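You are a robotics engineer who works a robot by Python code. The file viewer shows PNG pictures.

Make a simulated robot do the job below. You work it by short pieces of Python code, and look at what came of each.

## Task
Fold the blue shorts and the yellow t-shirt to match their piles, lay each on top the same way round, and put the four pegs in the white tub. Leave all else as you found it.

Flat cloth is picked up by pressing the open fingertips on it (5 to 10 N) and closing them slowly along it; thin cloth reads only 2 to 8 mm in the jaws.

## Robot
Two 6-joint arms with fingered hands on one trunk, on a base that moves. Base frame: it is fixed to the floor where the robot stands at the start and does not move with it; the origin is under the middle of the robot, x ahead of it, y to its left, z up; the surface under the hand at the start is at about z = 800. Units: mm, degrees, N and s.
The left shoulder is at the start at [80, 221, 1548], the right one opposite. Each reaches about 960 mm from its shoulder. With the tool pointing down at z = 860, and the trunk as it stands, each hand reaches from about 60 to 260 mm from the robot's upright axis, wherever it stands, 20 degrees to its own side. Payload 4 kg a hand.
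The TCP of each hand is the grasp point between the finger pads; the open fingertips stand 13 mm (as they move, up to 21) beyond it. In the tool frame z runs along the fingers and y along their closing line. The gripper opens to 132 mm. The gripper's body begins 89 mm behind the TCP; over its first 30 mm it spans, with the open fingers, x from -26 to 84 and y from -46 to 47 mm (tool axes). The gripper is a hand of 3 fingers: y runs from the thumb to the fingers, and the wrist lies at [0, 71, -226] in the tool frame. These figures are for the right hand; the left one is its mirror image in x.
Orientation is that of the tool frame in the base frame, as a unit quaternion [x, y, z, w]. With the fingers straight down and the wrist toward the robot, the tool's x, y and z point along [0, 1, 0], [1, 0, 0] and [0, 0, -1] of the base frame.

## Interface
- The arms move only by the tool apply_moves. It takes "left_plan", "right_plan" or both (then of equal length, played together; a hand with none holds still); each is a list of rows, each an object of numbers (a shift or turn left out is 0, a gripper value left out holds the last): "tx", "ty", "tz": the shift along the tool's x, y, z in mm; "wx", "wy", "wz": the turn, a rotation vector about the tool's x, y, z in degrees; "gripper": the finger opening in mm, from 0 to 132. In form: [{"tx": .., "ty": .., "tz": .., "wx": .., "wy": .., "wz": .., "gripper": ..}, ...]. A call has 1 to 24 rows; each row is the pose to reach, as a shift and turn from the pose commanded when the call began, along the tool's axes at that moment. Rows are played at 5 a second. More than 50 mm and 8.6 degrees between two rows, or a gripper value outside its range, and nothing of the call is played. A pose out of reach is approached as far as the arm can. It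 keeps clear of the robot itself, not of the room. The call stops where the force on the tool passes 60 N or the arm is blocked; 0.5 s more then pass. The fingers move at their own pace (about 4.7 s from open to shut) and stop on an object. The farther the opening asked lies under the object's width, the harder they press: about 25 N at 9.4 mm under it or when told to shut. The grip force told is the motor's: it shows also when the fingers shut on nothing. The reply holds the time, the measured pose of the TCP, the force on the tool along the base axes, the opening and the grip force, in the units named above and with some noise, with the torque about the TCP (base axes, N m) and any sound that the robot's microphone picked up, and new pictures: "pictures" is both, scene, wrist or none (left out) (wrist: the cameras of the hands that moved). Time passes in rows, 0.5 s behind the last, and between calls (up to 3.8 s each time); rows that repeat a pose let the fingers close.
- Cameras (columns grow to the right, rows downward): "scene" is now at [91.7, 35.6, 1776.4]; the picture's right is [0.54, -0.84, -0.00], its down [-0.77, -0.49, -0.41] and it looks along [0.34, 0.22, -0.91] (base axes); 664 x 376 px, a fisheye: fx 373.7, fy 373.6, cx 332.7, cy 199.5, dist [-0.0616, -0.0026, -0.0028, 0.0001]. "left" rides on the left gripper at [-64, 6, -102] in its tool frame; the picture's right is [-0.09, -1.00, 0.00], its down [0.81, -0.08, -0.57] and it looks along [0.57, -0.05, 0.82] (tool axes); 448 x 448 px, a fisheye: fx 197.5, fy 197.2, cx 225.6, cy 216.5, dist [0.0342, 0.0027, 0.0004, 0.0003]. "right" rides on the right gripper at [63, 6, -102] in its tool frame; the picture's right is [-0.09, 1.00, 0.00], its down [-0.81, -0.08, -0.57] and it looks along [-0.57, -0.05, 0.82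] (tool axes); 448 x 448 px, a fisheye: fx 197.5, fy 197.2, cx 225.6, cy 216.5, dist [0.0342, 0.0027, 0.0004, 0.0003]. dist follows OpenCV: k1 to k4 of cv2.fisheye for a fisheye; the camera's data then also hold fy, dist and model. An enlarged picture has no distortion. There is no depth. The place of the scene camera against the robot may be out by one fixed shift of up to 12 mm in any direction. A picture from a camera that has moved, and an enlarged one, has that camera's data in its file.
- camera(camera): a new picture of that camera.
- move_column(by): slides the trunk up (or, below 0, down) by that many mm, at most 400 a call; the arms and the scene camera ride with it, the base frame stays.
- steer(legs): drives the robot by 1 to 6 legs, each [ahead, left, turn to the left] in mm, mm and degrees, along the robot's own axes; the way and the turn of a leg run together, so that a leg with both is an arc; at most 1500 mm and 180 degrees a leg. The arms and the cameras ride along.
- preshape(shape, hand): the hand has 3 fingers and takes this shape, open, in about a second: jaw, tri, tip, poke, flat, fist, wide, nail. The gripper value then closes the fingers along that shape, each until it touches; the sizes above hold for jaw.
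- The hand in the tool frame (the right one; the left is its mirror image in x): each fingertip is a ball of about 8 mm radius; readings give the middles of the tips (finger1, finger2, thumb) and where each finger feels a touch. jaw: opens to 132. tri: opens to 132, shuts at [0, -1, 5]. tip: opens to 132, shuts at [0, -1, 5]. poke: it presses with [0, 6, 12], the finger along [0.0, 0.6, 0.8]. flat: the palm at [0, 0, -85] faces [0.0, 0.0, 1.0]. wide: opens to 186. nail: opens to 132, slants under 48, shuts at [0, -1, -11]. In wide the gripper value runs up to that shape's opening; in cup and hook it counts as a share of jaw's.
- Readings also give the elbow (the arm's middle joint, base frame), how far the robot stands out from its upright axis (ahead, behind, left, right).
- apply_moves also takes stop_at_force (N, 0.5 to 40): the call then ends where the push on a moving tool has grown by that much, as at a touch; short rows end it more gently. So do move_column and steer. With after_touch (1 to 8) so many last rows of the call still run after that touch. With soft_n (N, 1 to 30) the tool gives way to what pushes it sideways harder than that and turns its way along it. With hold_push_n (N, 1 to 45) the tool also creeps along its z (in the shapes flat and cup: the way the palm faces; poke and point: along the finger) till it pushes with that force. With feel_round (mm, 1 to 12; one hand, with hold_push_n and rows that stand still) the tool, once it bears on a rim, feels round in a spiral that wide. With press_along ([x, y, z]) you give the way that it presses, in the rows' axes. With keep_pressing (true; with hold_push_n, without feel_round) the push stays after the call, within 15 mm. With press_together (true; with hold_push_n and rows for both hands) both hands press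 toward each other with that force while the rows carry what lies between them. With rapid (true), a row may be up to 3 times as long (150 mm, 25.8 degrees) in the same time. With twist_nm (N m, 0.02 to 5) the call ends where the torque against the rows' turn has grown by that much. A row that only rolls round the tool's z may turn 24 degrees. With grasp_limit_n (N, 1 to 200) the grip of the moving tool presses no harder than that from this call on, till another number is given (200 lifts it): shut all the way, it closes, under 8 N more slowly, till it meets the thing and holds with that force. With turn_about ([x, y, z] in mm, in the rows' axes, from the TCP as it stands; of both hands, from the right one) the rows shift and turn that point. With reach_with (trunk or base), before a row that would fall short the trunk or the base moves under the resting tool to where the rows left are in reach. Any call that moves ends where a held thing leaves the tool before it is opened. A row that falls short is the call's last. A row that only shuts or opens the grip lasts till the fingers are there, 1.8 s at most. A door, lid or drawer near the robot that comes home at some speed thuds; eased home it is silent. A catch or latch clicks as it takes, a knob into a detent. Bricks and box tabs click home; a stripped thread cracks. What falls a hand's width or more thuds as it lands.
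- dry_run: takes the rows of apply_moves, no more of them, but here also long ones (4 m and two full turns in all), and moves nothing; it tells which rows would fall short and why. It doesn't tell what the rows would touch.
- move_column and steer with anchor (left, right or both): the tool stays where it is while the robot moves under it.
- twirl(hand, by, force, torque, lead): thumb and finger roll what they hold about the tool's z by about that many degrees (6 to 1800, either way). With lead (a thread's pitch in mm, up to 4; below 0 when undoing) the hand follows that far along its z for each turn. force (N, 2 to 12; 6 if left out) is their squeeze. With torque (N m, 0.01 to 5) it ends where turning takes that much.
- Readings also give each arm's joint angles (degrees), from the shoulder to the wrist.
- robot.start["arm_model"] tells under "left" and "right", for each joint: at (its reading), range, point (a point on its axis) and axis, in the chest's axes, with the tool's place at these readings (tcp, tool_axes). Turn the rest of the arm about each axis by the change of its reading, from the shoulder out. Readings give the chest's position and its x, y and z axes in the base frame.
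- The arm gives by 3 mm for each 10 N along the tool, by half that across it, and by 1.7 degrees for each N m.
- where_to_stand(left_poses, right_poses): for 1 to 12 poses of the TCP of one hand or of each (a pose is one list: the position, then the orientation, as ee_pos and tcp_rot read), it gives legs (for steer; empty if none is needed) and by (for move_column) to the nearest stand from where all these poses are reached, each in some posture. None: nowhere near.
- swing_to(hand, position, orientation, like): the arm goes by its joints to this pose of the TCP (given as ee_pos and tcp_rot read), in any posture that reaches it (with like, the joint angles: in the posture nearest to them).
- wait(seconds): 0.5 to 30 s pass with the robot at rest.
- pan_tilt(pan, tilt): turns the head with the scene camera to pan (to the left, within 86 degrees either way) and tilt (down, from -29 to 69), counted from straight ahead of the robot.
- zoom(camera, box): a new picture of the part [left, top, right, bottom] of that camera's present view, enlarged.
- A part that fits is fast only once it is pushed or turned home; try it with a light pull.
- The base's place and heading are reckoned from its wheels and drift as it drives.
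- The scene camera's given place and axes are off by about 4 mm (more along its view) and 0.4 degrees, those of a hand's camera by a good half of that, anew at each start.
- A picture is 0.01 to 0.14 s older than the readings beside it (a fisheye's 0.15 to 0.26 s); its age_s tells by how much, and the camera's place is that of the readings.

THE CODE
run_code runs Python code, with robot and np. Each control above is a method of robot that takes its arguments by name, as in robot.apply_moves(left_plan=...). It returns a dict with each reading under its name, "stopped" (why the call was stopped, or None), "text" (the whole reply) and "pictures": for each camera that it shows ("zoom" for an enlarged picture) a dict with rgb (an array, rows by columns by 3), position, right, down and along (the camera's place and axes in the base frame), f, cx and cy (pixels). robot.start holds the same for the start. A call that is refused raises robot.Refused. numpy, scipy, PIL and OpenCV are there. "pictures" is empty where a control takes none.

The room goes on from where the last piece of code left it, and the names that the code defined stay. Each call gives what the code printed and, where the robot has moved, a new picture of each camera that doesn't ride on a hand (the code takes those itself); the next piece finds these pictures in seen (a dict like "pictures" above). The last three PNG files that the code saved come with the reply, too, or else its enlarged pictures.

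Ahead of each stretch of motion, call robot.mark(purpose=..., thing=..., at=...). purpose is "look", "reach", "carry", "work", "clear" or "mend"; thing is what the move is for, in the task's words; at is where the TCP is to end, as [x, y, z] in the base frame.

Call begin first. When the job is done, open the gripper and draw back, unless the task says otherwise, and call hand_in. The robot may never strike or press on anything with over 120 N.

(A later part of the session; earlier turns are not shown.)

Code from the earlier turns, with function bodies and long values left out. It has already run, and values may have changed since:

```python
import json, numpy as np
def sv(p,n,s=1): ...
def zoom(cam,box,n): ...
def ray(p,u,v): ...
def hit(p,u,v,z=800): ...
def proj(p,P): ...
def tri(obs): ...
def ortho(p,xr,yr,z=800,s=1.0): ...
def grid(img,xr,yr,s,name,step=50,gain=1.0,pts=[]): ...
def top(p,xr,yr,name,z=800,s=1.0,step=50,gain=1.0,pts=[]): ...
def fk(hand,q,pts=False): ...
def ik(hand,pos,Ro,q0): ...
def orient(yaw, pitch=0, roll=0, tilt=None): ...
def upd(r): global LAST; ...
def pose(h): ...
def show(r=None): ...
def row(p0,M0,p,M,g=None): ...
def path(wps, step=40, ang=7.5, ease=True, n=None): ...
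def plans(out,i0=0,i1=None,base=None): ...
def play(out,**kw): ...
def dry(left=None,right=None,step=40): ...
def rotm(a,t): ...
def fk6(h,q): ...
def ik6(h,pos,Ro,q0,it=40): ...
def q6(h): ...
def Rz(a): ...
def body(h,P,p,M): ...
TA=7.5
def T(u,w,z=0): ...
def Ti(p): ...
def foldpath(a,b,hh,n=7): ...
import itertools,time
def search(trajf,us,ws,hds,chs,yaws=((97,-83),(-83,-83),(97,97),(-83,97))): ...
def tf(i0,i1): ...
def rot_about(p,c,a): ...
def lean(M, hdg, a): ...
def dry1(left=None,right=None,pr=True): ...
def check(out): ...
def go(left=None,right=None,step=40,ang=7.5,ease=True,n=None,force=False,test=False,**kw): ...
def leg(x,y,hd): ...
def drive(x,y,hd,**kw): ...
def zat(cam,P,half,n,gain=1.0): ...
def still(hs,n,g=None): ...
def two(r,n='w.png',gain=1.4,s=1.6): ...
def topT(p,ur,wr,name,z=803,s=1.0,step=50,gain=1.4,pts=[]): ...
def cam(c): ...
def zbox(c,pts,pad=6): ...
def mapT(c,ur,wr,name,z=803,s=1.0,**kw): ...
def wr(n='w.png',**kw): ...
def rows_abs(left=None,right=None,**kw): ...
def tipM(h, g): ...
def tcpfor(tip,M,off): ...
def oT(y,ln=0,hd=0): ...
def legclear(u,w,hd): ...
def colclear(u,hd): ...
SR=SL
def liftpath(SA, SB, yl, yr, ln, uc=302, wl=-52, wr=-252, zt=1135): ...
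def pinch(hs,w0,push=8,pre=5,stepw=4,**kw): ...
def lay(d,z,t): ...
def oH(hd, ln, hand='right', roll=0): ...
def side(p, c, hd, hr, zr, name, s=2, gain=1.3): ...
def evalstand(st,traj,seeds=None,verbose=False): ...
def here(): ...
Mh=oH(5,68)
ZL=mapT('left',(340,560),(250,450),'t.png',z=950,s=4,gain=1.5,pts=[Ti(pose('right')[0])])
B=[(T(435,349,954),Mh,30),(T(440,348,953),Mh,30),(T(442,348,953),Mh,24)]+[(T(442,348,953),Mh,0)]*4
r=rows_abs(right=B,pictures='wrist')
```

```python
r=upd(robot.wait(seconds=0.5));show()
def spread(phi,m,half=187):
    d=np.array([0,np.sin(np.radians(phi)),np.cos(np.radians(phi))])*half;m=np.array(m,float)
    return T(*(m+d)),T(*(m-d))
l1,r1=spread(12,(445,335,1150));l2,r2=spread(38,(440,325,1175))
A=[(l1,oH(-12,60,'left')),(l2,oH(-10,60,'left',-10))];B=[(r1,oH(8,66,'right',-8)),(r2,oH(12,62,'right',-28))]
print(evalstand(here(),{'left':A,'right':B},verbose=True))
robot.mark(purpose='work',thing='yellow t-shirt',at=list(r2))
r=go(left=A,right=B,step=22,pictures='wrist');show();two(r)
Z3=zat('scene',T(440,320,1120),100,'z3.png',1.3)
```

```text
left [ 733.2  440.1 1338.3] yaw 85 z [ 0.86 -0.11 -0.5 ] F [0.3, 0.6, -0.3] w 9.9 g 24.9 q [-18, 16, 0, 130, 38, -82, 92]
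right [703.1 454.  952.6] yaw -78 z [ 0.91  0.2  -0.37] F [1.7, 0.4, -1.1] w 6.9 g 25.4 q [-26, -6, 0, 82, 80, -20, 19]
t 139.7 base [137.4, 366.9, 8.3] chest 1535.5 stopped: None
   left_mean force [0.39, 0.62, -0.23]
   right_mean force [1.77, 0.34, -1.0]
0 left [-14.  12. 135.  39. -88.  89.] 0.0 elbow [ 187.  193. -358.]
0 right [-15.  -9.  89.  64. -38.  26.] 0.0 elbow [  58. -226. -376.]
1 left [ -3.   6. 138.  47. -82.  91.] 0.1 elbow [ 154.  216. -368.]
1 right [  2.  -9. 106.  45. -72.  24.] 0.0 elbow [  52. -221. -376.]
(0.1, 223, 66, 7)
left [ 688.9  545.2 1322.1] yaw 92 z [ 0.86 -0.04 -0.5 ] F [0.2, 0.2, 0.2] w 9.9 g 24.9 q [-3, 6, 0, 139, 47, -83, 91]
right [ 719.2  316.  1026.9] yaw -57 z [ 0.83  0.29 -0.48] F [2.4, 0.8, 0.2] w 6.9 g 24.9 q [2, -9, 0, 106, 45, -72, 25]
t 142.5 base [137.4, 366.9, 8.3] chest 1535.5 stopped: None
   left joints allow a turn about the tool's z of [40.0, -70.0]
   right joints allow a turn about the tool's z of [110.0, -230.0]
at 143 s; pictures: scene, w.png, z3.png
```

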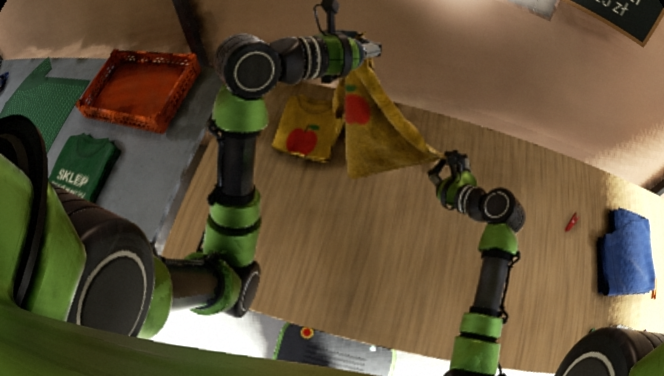

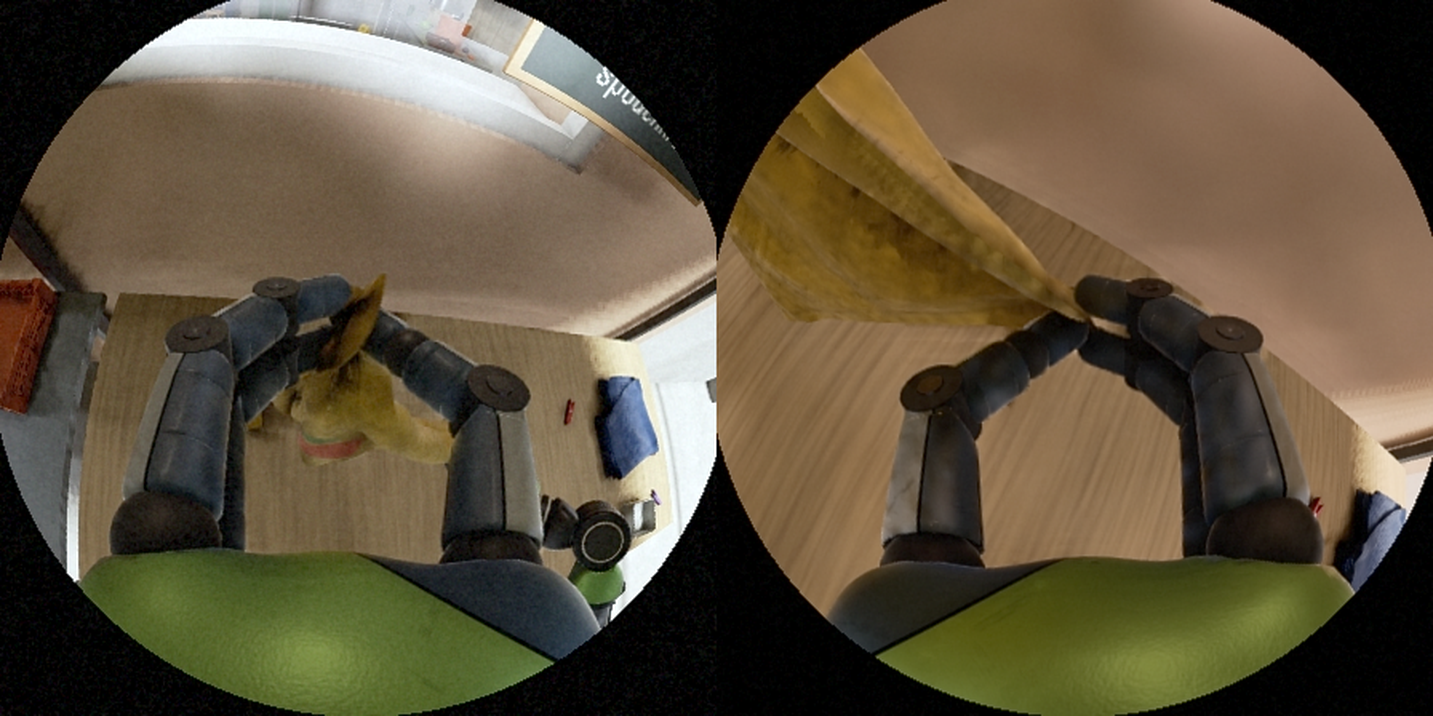

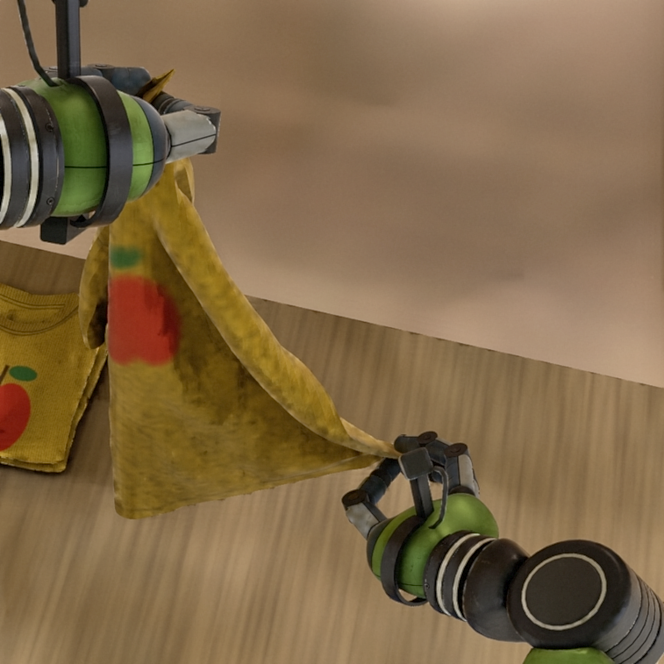

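```python
l1,r1=spread(62,(450,320,1205));l2,r2=spread(90,(465,315,1245),188)
A=[(l1,oH(-10,58,'left',-20)),(l2,oH(-10,55,'left',-30))];B=[(r1,oH(12,62,'right',-45)),(r2,oH(10,62,'right',-60))]
print(evalstand(here(),{'left':A,'right':B},verbose=True))
robot.mark(purpose='work',thing='yellow t-shirt',at=list(r2))
r=go(left=A,right=B,step=24,pictures='wrist');show();two(r)
Z3=zat('scene',T(465,320,1100),110,'z3.png',1.3)
```

```text
0 left [  4.   3. 135.  54. -77.  92.] 0.0 elbow [ 133.  225. -372.]
0 right [  9.  -4. 118.  36. -94.  19.] 0.0 elbow [  88. -223. -376.]
1 left [  6.   0. 128.  56. -69.  93.] 0.0 elbow [ 114.  225. -374.]
1 right [   9.   10.  129.   29. -113.   19.] 24.4 elbow [ 175. -238. -363.]
(24.4, 262, 67, 0)
Traceback (most recent call last):
  File "code80", line 6, in <module>
    r=go(left=A,right=B,step=24,pictures='wrist');show();two(r)
  File "code19", line 16, in go
    if not ok and not force: raise Exception('not played: '+t)
                             ^^^^^^^^^^^^^^^^^^^^^^^^^^^^^^^^^
Exception: not played: right hand would fall short: row 11 (row 11: joint 5 at its end (1 is at the shoulder); short by 5.0 mm and 1.0 degrees; the last pose is in reach with the trunk moved by 50.0 mm; with reach_with the robot looks for a place from which the rows are in reach)
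at 144 s; pictures: scene
```

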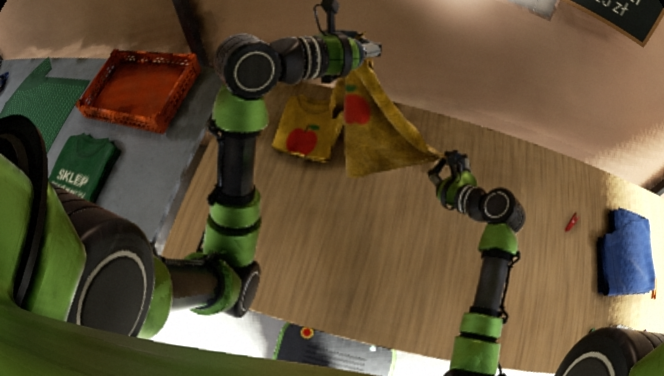

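```python
B=[(r1,oH(8,68,'right',-42)),(r2,oH(3,76,'right',-55))]
print(evalstand(here(),{'left':A,'right':B},verbose=True))
r=go(left=A,right=B,step=24,pictures='wrist');show();two(r)
Z3=zat('scene',T(465,320,1100),110,'z3.png',1.3)
```

```text
0 left [  4.   3. 135.  54. -77.  92.] 0.0 elbow [ 133.  225. -372.]
0 right [  8.  -8. 119.  38. -82.  20.] 0.4 elbow [  60. -219. -376.]
1 left [  6.   0. 128.  56. -69.  93.] 0.0 elbow [ 114.  225. -374.]
1 right [  8.  -1. 132.  28. -93.  21.] 0.0 elbow [ 105. -225. -375.]
(0.4, 264, 65, 10)
left [ 705.3  609.4 1246.2] yaw 105 z [ 0.82 -0.04 -0.57] F [-0.1, -0.1, 1.0] w 9.9 g 24.8 q [6, 0, 0, 129, 56, -69, 93]
right [ 753.1  238.3 1245.8] yaw -60 z [ 0.95  0.18 -0.24] F [2.5, 0.1, -1.6] w 6.9 g 25.1 q [8, -2, 0, 133, 28, -93, 20]
t 148.0 base [137.4, 366.9, 8.3] chest 1535.5 stopped: None
   left joints allow a turn about the tool's z of [70.0, -60.0]
   right joints allow a turn about the tool's z of [130.0, -200.0]
at 149 s; pictures: scene, w.png, z3.png
```

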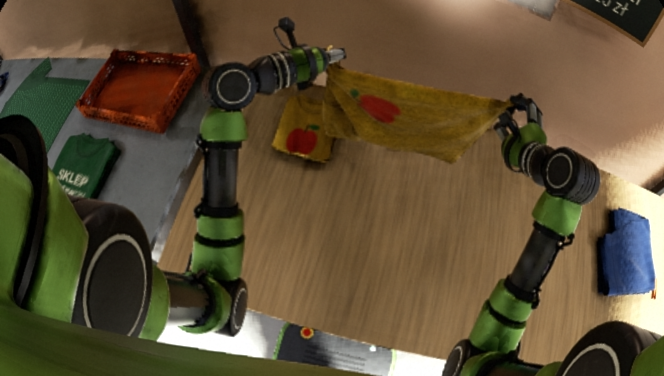

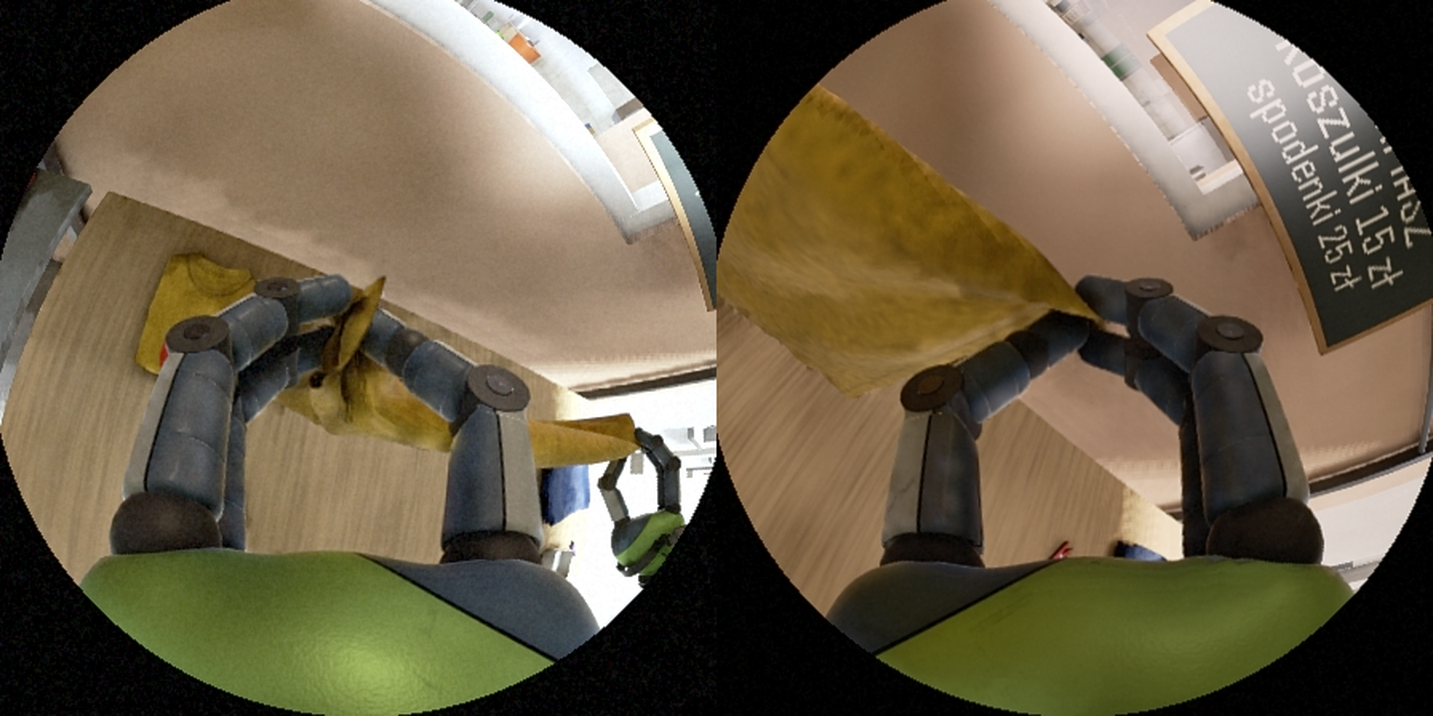

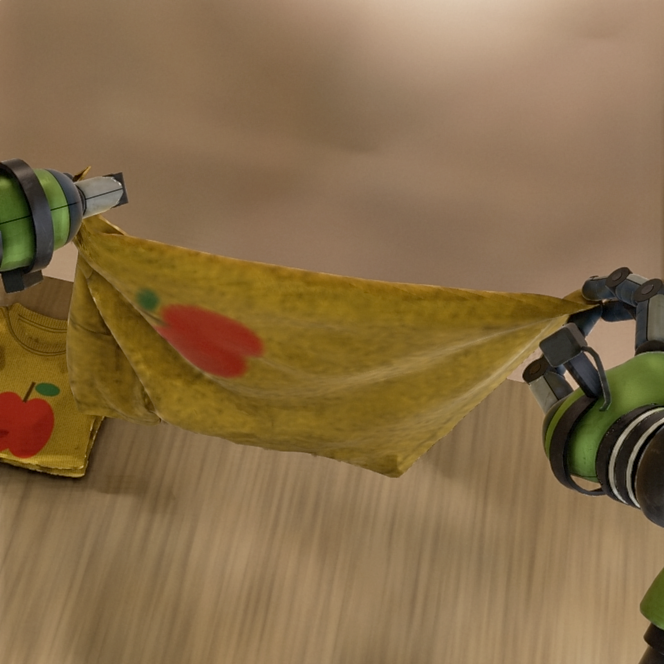

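```python
side(Z3,(465,315),0,(-260,260),(830,1300),'t.png',s=2)
def layN(c,al,prof,hdR,tw):
    # c: end place of the left hand (u,w); al: table heading of the line left->right hand; prof: (way left to go, z)
    d=np.array([np.cos(np.radians(al)),np.sin(np.radians(al))]);n=np.array([-d[1],d[0]]);L=[];Rr=[]
    for s_,z in prof:
        f=np.clip((z-830)/380,0,1)
        L.append((T(*(c+n*s_),z),oH(hdR-10,10+40*f,'left',-30*f+tw[0]*(1-f))))
        Rr.append((T(*(c+d*378+n*s_),z),oH(hdR+tw[2],tw[3]+(70-tw[3])*f,'right',tw[1])))
    return {'left':L,'right':Rr}
prof=[(360,1200),(300,1100),(150,950),(0,835)]
out=[];t0=time.time()
for u,w,hd,ch in itertools.product((-300,-240,-180,-120),(-200,-100,0,100),(25,35,45,55),(1460,1535)):
  for tw in((0,-55,0,30),(0,-30,0,20),(0,-80,0,45)):
    if colclear(u,hd)<40:continue
    s=T(u,w);e=evalstand((s[0],s[1],hd+TA,ch),layN(np.array([150,60.]),-13,prof,hd,tw))
    if e[0]<5:out.append((min(e[1],e[2],e[3]*5),u,w,hd,ch,tw,e))
out.sort(key=lambda x:-x[0]);print(time.time()-t0,len(out))
for x in out[:16]:print(x)
```

```text
3.9287197589874268 236
(68, -180, -100, 35, 1460, (0, -55, 0, 30), (0.2, 187, 68, 16))
(68, -180, -100, 35, 1460, (0, -30, 0, 20), (0.2, 197, 68, 15))
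(68, -180, -100, 35, 1460, (0, -80, 0, 45), (0.2, 174, 68, 20))
(67, -180, -100, 35, 1535, (0, -55, 0, 30), (0.3, 225, 67, 26))
(67, -180, -100, 35, 1535, (0, -30, 0, 20), (0.5, 240, 67, 23))
(67, -180, -100, 35, 1535, (0, -80, 0, 45), (0.4, 201, 67, 26))
(66, -180, -200, 35, 1460, (0, -55, 0, 30), (0.2, 238, 66, 23))
(66, -180, -200, 35, 1460, (0, -30, 0, 20), (0.4, 240, 66, 25))
(66, -180, -200, 35, 1460, (0, -80, 0, 45), (0.2, 211, 66, 19))
(66, -180, -100, 25, 1460, (0, -55, 0, 30), (0.3, 207, 66, 19))
(66, -180, -100, 25, 1460, (0, -30, 0, 20), (0.3, 220, 66, 19))
(66, -180, -100, 25, 1460, (0, -80, 0, 45), (0.4, 178, 66, 19))
(66, -180, -100, 25, 1535, (0, -55, 0, 30), (0.4, 224, 66, 22))
(66, -180, -100, 25, 1535, (0, -80, 0, 45), (0.3, 203, 66, 25))
(65, -120, -200, 35, 1460, (0, -55, 0, 30), (0.3, 238, 65, 20))
(65, -120, -200, 35, 1460, (0, -30, 0, 20), (0.3, 240, 65, 21))
at 149 s; pictures: t.png
```

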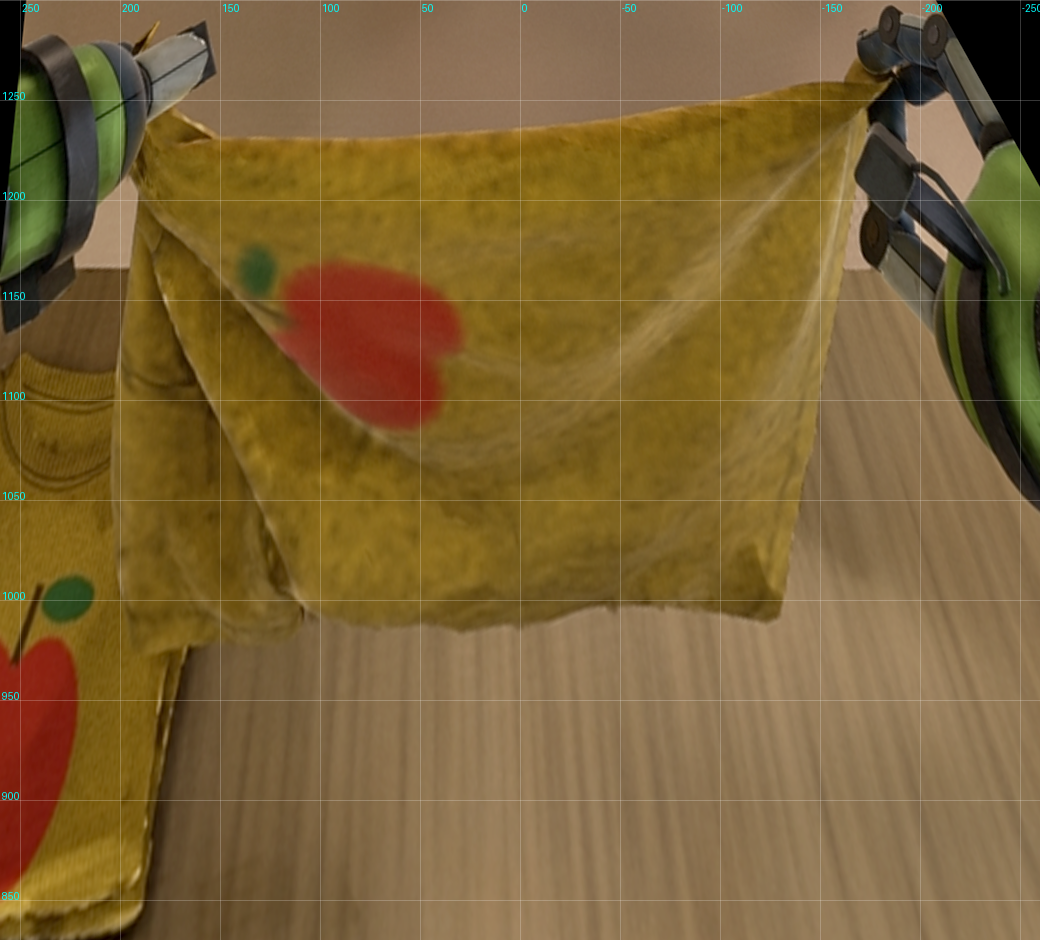

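```python
s=T(-180,-100);robot.mark(purpose='carry',thing='yellow t-shirt',at=list(T(235,420,1200)))
r=drive(s[0],s[1],35+TA);show()
prof=[(375,1170),(365,1085),(300,1030),(150,930),(30,852),(0,835)]
LP=layN(np.array([150,60.]),-13,prof,35,(0,-55,0,30))
lm,rm=Ti(pose('left')[0]),Ti(pose('right')[0]);print(lm,rm)
# keep the span constant while turning
l1,r1=Ti(LP['left'][0][0]),Ti(LP['right'][0][0])
a0=np.degrees(np.arctan2(*(rm-lm)[[1,0]]));lmid=(lm+l1)/2;am=np.radians((a0-13)/2)
A=[(T(lmid[0],lmid[1],1215),oH(25,52,'left',-30)),LP['left'][0]]
B=[(T(lmid[0]+376*np.cos(am),lmid[1]+376*np.sin(am),1215),oH(36,72,'right',-55)),LP['right'][0]]
r=go(left=A,right=B,step=26,pictures='wrist');show();two(r)
r=upd(robot.pan_tilt(pan=0,tilt=62))
```

```text
leg [-184.3 -405.2   34.2]
left [ 476.8  449.7 1245.2] yaw 139 z [ 0.7   0.43 -0.57] F [0.5, -0.3, 0.7] w 9.9 g 24.6 q [6, 0, 0, 129, 56, -69, 93]
right [ 722.7  167.5 1245.9] yaw -27 z [ 0.69  0.68 -0.24] F [2.6, 1.4, -0.3] w 6.9 g 24.9 q [8, -2, 0, 133, 28, -93, 21]
t 151.8 base [140.3, -69.0, 42.1] chest 1535.5 stopped: None
[217.41379572 373.51729737   0.        ] [424.37559568  61.63516682   0.        ]
left [ 487.4  500.8 1171. ] yaw 142 z [ 0.6   0.39 -0.7 ] F [0.7, 0.0, 0.7] w 9.9 g 24.4 q [9, 6, 0, 114, 55, -73, 89]
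right [ 862.9  465.3 1170.8] yaw -17 z [ 0.67  0.62 -0.41] F [0.5, 0.7, -0.8] w 6.9 g 25.1 q [-8, 46, 0, 54, 19, -66, 27]
t 155.5 base [140.5, -69.4, 42.1] chest 1535.5 stopped: None
   left joints allow a turn about the tool's z of [70.0, -60.0]
   right joints allow a turn about the tool's z of [110.0, -220.0]
at 157 s; pictures: scene, w.png
```

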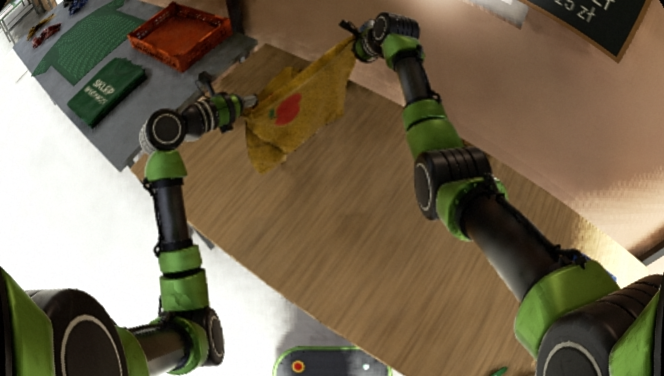

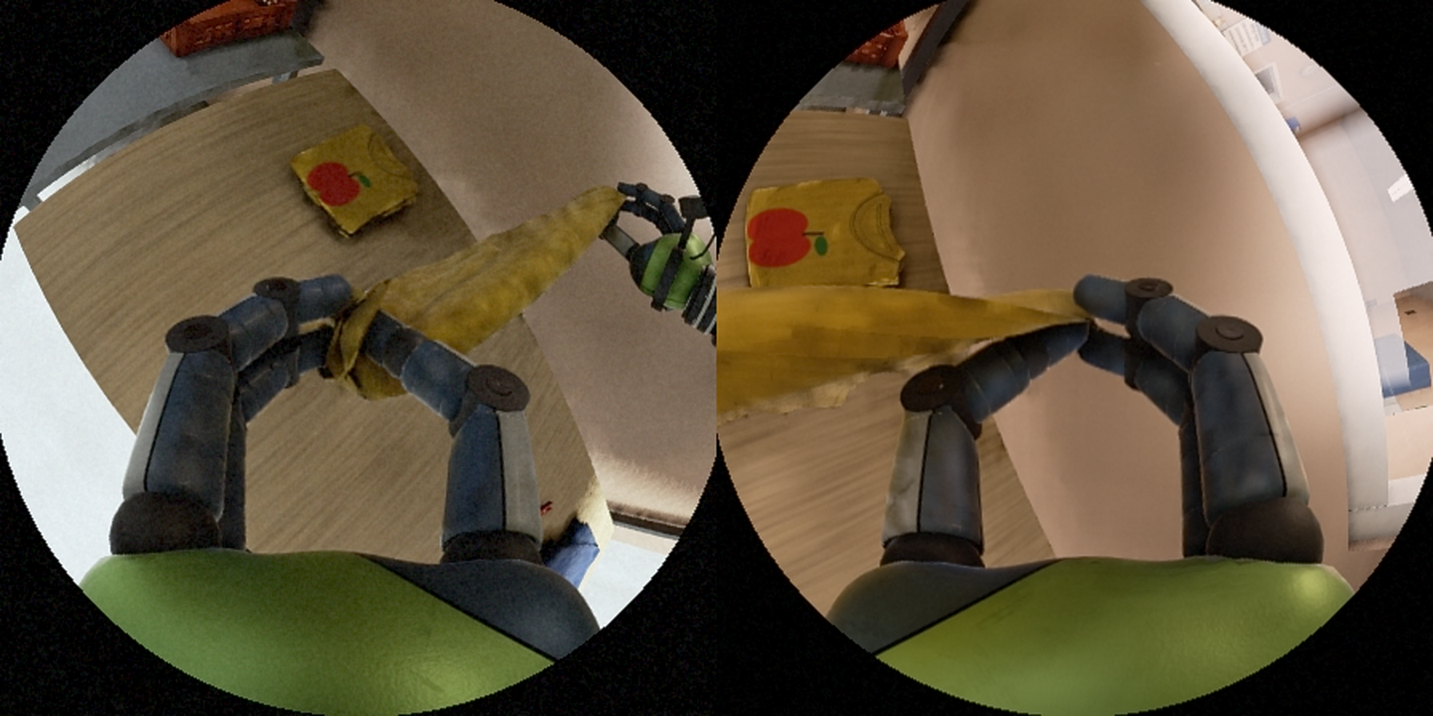

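```python
robot.mark(purpose='work',thing='yellow t-shirt',at=list(LP['left'][-1][0]))
r=go(left=LP['left'][1:],right=LP['right'][1:],step=26,pictures='wrist');show();two(r)
Zs=mapT('scene',(40,640),(-150,450),'t.png',z=805,s=1.6,gain=1.3)
```

```text
left [450.8 130.1 834. ] yaw 123 z [ 0.16  0.1  -0.98] F [1.3, 0.7, -0.3] w 9.6 g 24.9 q [-38, -6, 0, 85, 37, -55, 100]
right [825.6  92.9 834.3] yaw 3 z [ 0.37  0.35 -0.86] F [-1.2, 1.1, 2.0] w 6.6 g 24.7 q [18, 24, 0, 46, 20, -82, 6]
t 162.7 base [140.5, -69.4, 42.1] chest 1535.5 stopped: None
   left joints allow a turn about the tool's z of [300.0, -40.0]
   right joints allow a turn about the tool's z of [160.0, -180.0]
at 163 s; pictures: scene, w.png, t.png
```

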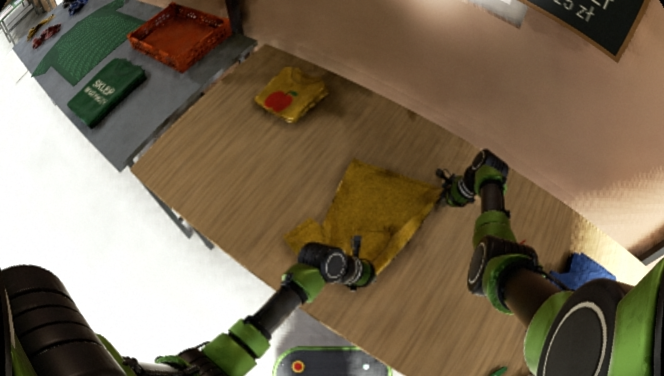

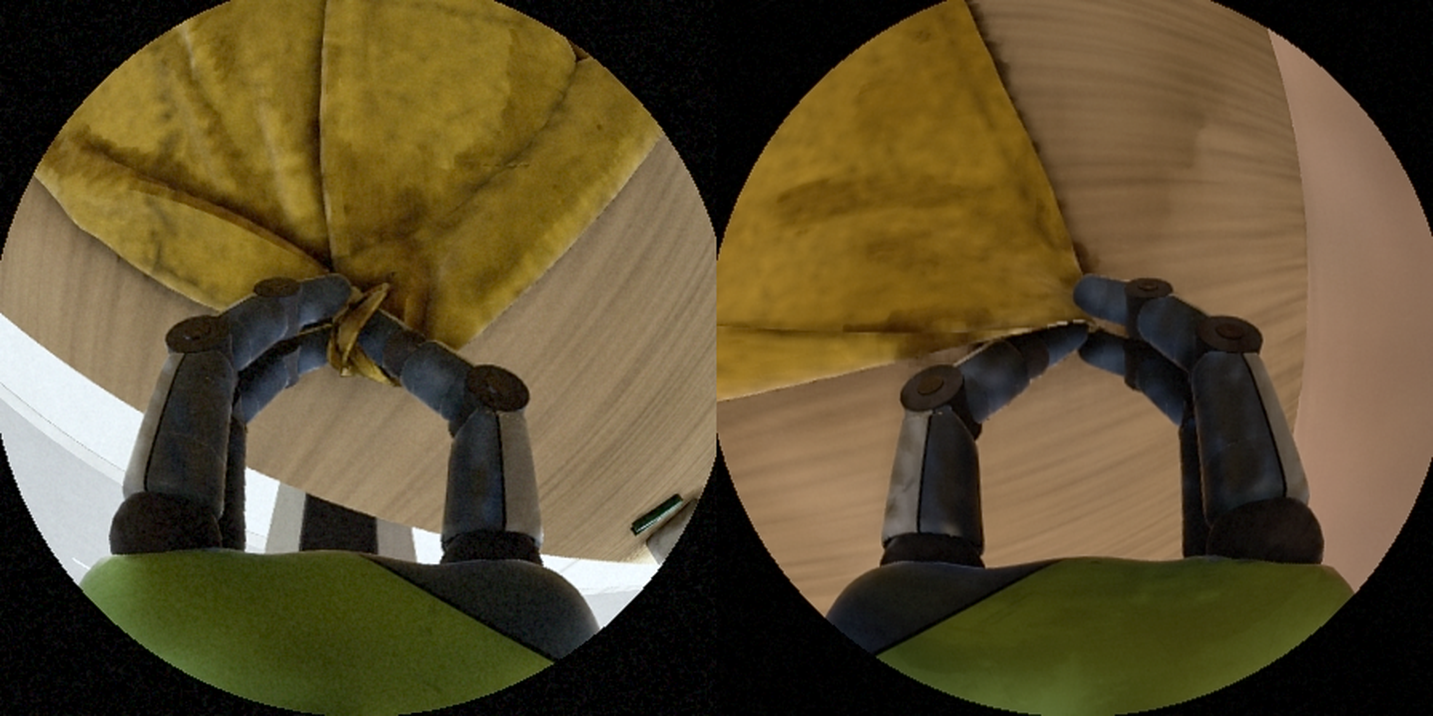

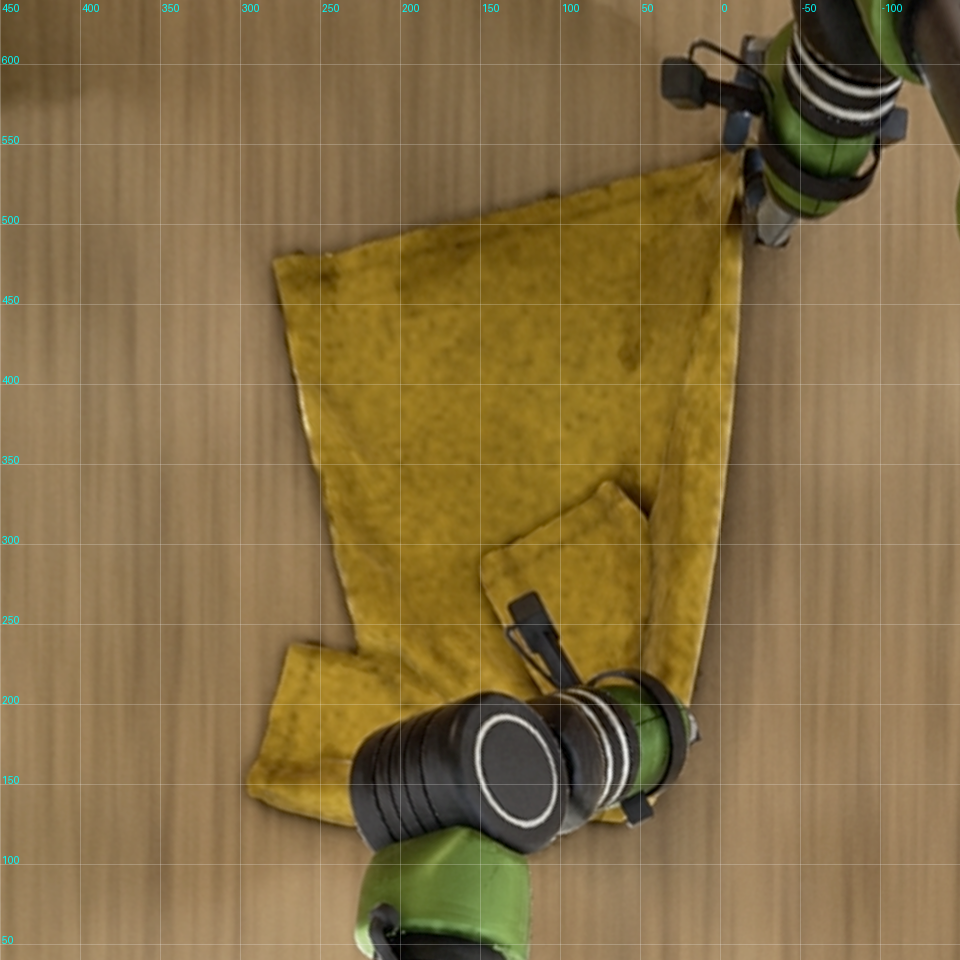

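```python
p,M=pose('left');robot.mark(purpose='clear',thing='yellow t-shirt',at=list(T(120,260,1000)))
A=[(p,M,17),(p,M,23),(p,M,29),(p+[0,0,3],M,35),(p+[0,0,14],M,40),(p+[0,0,35],M,44),(p+[0,0,65],M,44)]
r=rows_abs(left=A)
A=[(T(150,130,950),oH(20,12,'left'),44),(T(130,300,990),oH(10,10,'left'),44)]
r=go(left=A,pictures='wrist');show();two(r,s=2)
Zs=mapT('scene',(40,640),(-150,450),'t.png',z=805,s=1.6,gain=1.3)
Zs2=mapT('scene',(70,370),(-40,340),'t2.png',z=805,s=2.8,gain=1.3)
```

```text
left [398.5 364.9 990.5] yaw 108 z [ 0.17  0.05 -0.98] F [0.0, 0.7, 0.5] w 43.6 g 0.0 q [2, 3, 0, 102, 43, -110, 74]
right [825.9  94.1 835. ] yaw 3 z [ 0.37  0.35 -0.86] F [0.2, 0.7, 1.2] w 6.6 g 24.9 q [18, 24, 0, 46, 20, -82, 6]
t 168.4 base [140.5, -69.3, 42.1] chest 1535.5 stopped: None
   left joints allow a turn about the tool's z of [0.0, -100.0]
at 168 s; pictures: scene, w.png, t.png, t2.png
```

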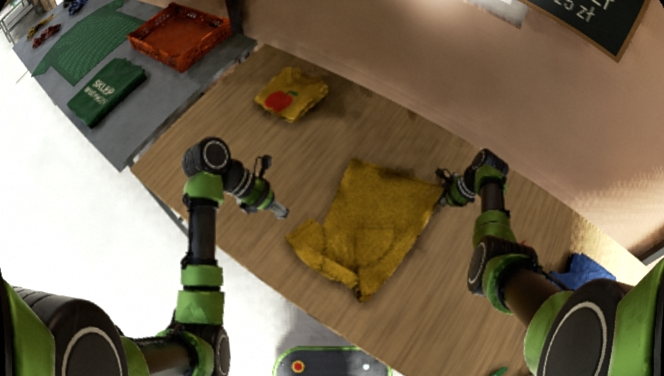

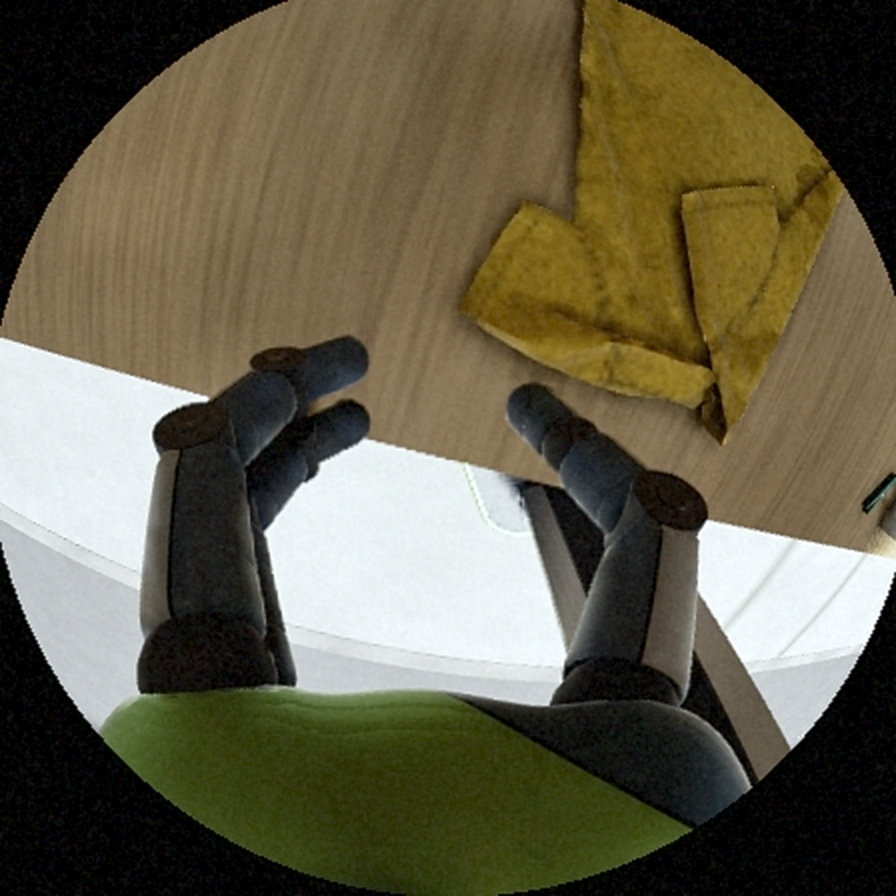

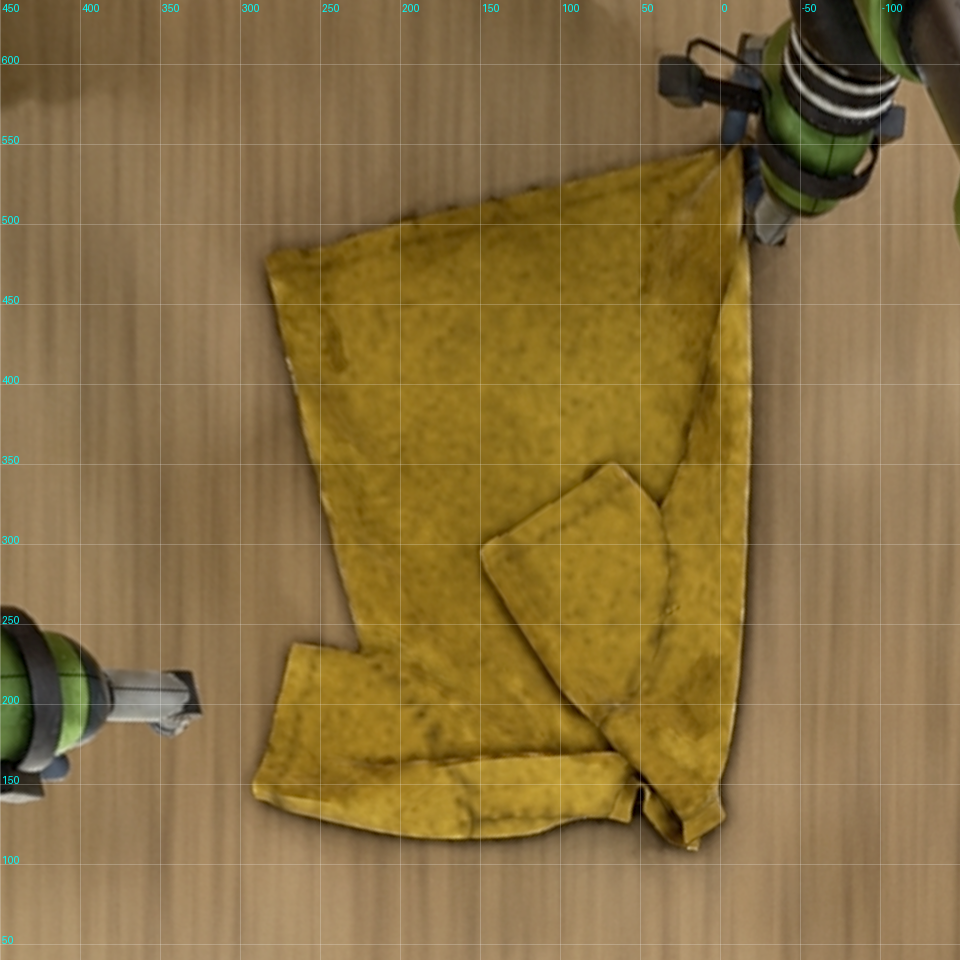

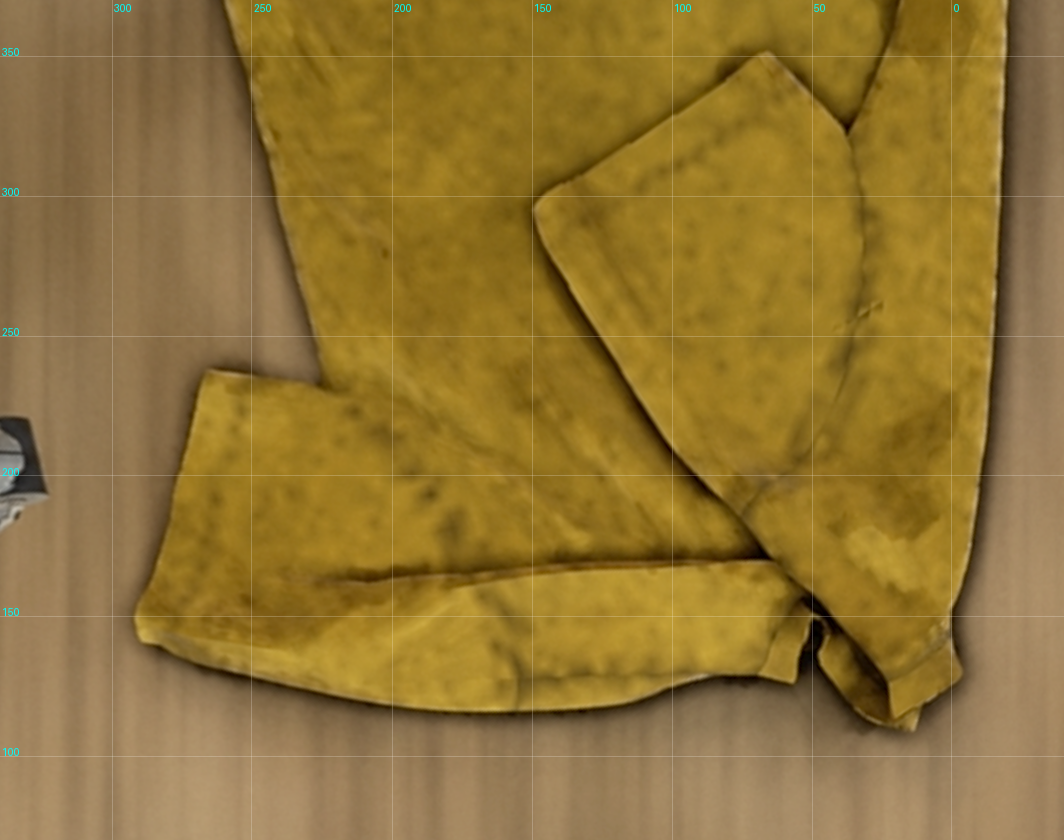

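```python
p,M=pose('right');robot.mark(purpose='clear',thing='yellow t-shirt',at=list(T(480,-60,930)))
d=T(1,-.6,0)-T(0,0,0)
B=[(p+[0,0,-4],M,14),(p+[0,0,-4],M,20),(p+[0,0,-3],M,26),(p+d*4+[0,0,2],M,32),(p+d*10+[0,0,16],M,36),(p+d*12+[0,0,40],M,36),(p+d*8+[0,0,70],M,36)]
r=rows_abs(right=B)
SH=13.;a_=np.array([np.cos(np.radians(SH)),np.sin(np.radians(SH))]);b_=np.array([-a_[1],a_[0]]);N0=np.array([124,40.])
def S(s,l,z): return T(*(N0+a_*s+b_*l),z)
out=[]
for u,w,hd,ch in itertools.product((-300,-240,-180),(-160,-100,-40,20),(5,13,25,35),(1460,1535)):
  for yl in(175,0):
    lnL=0 if yl>90 else 1
    tr_={'right':[(T(180,60,818),oT(-54)),(T(200,0,900),oT(-90)),(S(60,-110,900),oT(-135)),(S(60,-110,900),oT(-135)),(S(200,-120,1100),oT(-140,25,SH)),(S(10,-120,825),oT(-140))],
         'left':[(T(130,330,950),oT(120 if yl>90 else 60)),(T(130,300,950),oT(150 if yl>90 else 40)),(T(130,200,900),oT(yl)),(T(130,160,815),oT(yl)),(S(200,120,1100),oT(yl-10,25+15*lnL,SH)),(S(10,120,825),oT(yl-10))]}
    s=T(u,w);e=evalstand((s[0],s[1],hd+TA,ch),tr_,seeds={'left':q6('left'),'right':SR})
    if e[0]<5:out.append((min(e[1],e[2],e[3]*5),u,w,hd,ch,yl,e))
out.sort(key=lambda x:-x[0])
for x in out[:16]:print(x)
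```

```text
(40, -300, -100, 35, 1535, 175, (0.3, 140, 41, 8))
(20, -300, -100, 25, 1535, 175, (0.4, 140, 57, 4))
(20, -300, -100, 35, 1460, 175, (0.3, 140, 31, 4))
(10, -300, -100, 13, 1535, 175, (0.3, 140, 61, 2))
(5, -300, -100, 25, 1460, 175, (0.3, 140, 59, 1))
(0, -300, -100, 5, 1460, 175, (0.3, 140, 54, 0))
(0, -300, -100, 13, 1460, 175, (1.6, 140, 60, 0))
at 171 s; pictures: scene
```

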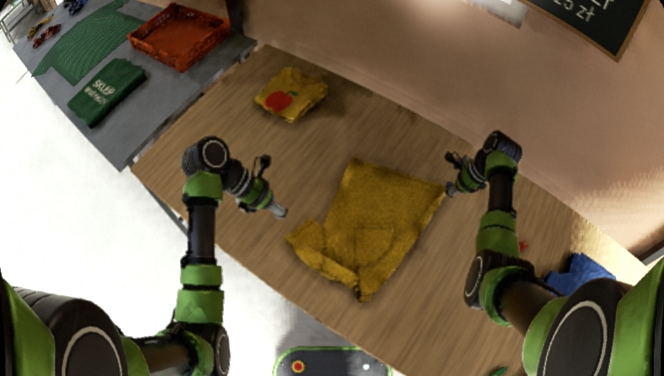

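```python
out=[]
def trS(yl,yr):
    return {'right':[(T(180,60,818),oT(-54)),(T(200,0,900),oT(-90)),(S(60,-110,900),oT(yr)),(S(60,-110,900),oT(yr)),(S(200,-120,1100),oT(yr,25,SH)),(S(10,-120,825),oT(yr))],
         'left':[(T(130,330,950),oT(120)),(T(130,300,950),oT(130)),(T(130,200,900),oT(yl)),(T(130,160,815),oT(yl)),(S(200,120,1100),oT(yl-8,25,SH)),(S(10,120,825),oT(yl-8))]}
for u,w,hd,ch in itertools.product((-300,-240,-180),(-160,-100,-40,20),(5,13,25,35),(1535,)):
  for yl,yr in((160,-125),(150,-120)):
    s=T(u,w);e=evalstand((s[0],s[1],hd+TA,ch),trS(yl,yr),seeds={'left':q6('left'),'right':SR})
    if e[0]<5:out.append((min(e[1],e[2],e[3]*5),u,w,hd,ch,yl,e))
out.sort(key=lambda x:-x[0])
for x in out[:10]:print(x)
print(evalstand(here(),trS(160,-125),seeds={'left':q6('left'),'right':SR},verbose=True))
Zs=mapT('scene',(40,640),(-150,450),'t.png',z=805,s=1.6,gain=1.3)
```

```text
(64, -300, -160, 25, 1535, 160, (0.3, 140, 64, 15))
(64, -300, -160, 25, 1535, 150, (0.3, 140, 64, 17))
(64, -300, -160, 35, 1535, 150, (0.4, 140, 64, 22))
(64, -300, -40, 13, 1535, 160, (0.3, 140, 64, 18))
(64, -300, 20, 5, 1535, 150, (0.3, 140, 64, 20))
(63, -300, -40, 13, 1535, 150, (0.4, 140, 63, 18))
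(61, -300, -160, 35, 1535, 160, (0.4, 140, 61, 17))
(61, -300, -100, 13, 1535, 160, (0.5, 140, 61, 15))
(61, -300, -100, 13, 1535, 150, (0.4, 140, 61, 15))
(60, -300, -100, 25, 1535, 150, (0.2, 140, 60, 19))
0 right [-13.  -7.  83.  41. -72.  90.] 0.0 elbow [  71. -222. -377.]
0 left [   3.    7.   90.   40. -101.   89.] 0.1 elbow [ 159.  225. -367.]
1 right [ -6. -19. 108.  33. -65. 122.] 0.0 elbow [ -13. -230. -366.]
1 left [ -0.   2.  96.  40. -93. 100.] 0.1 elbow [ 129.  220. -372.]
2 right [ -3. -27. 114.  15. -49. 157.] 0.0 elbow [ -62. -228. -351.]
2 left [-17.  -9.  99.  27. -60. 136.] 0.2 elbow [  55.  227. -376.]
3 right [ -3. -27. 114.  15. -49. 157.] 0.0 elbow [ -62. -228. -351.]
3 left [-25.  -8.  84.  28. -44. 135.] 0.3 elbow [  65.  225. -376.]
4 right [  4. -18. 134.  13. -57. 148.] 0.0 elbow [  -5. -216. -368.]
4 left [-22.   5. 111.  28. -62. 132.] 0.0 elbow [ 141.  194. -370.]
5 right [ -7. -31. 102.  15. -33. 157.] 0.2 elbow [ -84. -242. -341.]
5 left [-22. -11.  88.  33. -50. 125.] 0.2 elbow [  46.  232. -375.]
(0.3, 140, 41, 11)
at 171 s; pictures: t.png
```

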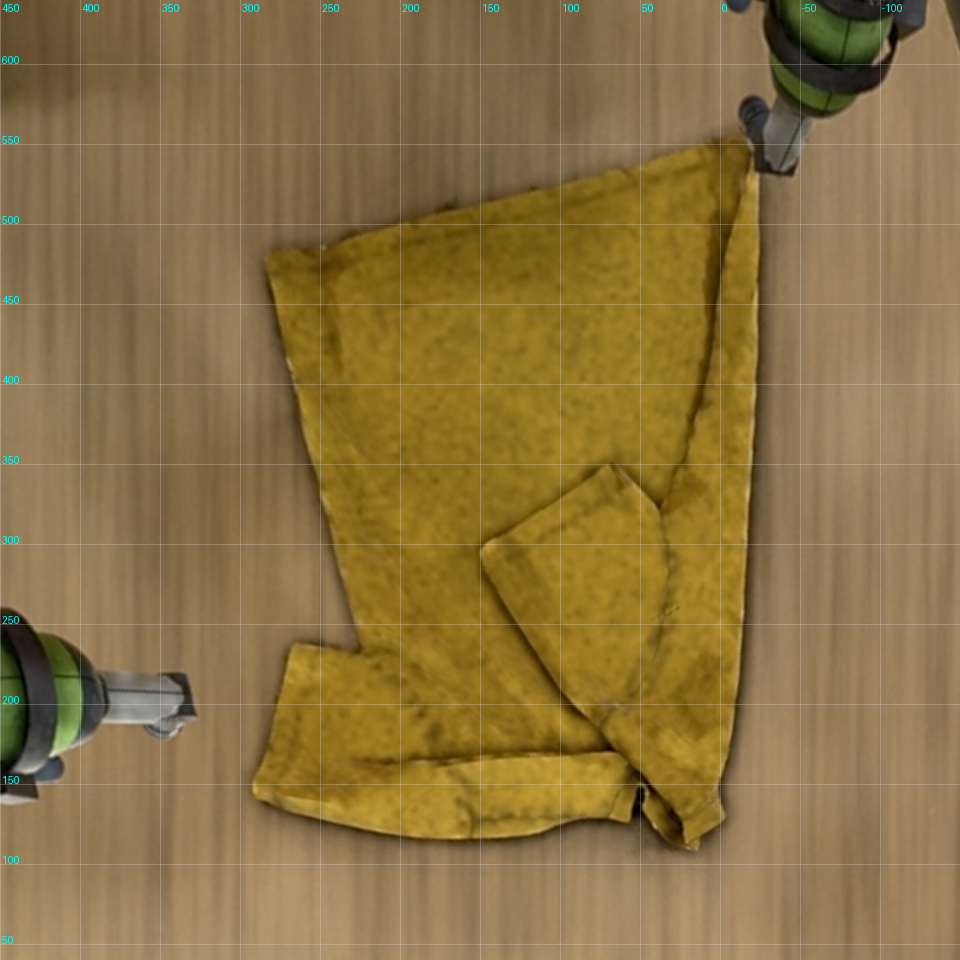

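```python
MR=lean(oT(-54),TA-54,4)
robot.mark(purpose='reach',thing='yellow t-shirt',at=list(T(213,82,822)))
B=[(T(400,20,935),oT(-35,10,30),34),(T(240,75,895),MR,34),(T(213,82,862),MR,34)]
r=go(right=B,step=35,pictures='wrist');show();two(r,s=2)
topT(r['pictures']['right'],(90,330),(-40,200),'t.png',z=808,s=4,pts=[Ti(pose('right')[0])],gain=1.4)
```

```text
left [398.2 365.3 990.4] yaw 108 z [ 0.17  0.05 -0.98] F [-0.1, 0.7, 0.1] w 43.6 g 0.1 q [2, 3, 0, 102, 43, -110, 74]
right [511.2 160.3 862.1] yaw -47 z [ 0.05 -0.06 -1.  ] F [0.0, 0.0, 1.4] w 33.7 g 0.0 q [-14, -2, 0, 87, 36, -78, 98]
t 174.5 base [140.5, -69.4, 42.1] chest 1535.5 stopped: None
   right joints allow a turn about the tool's z of [60.0, -70.0]
at 175 s; pictures: scene, w.png, t.png
```

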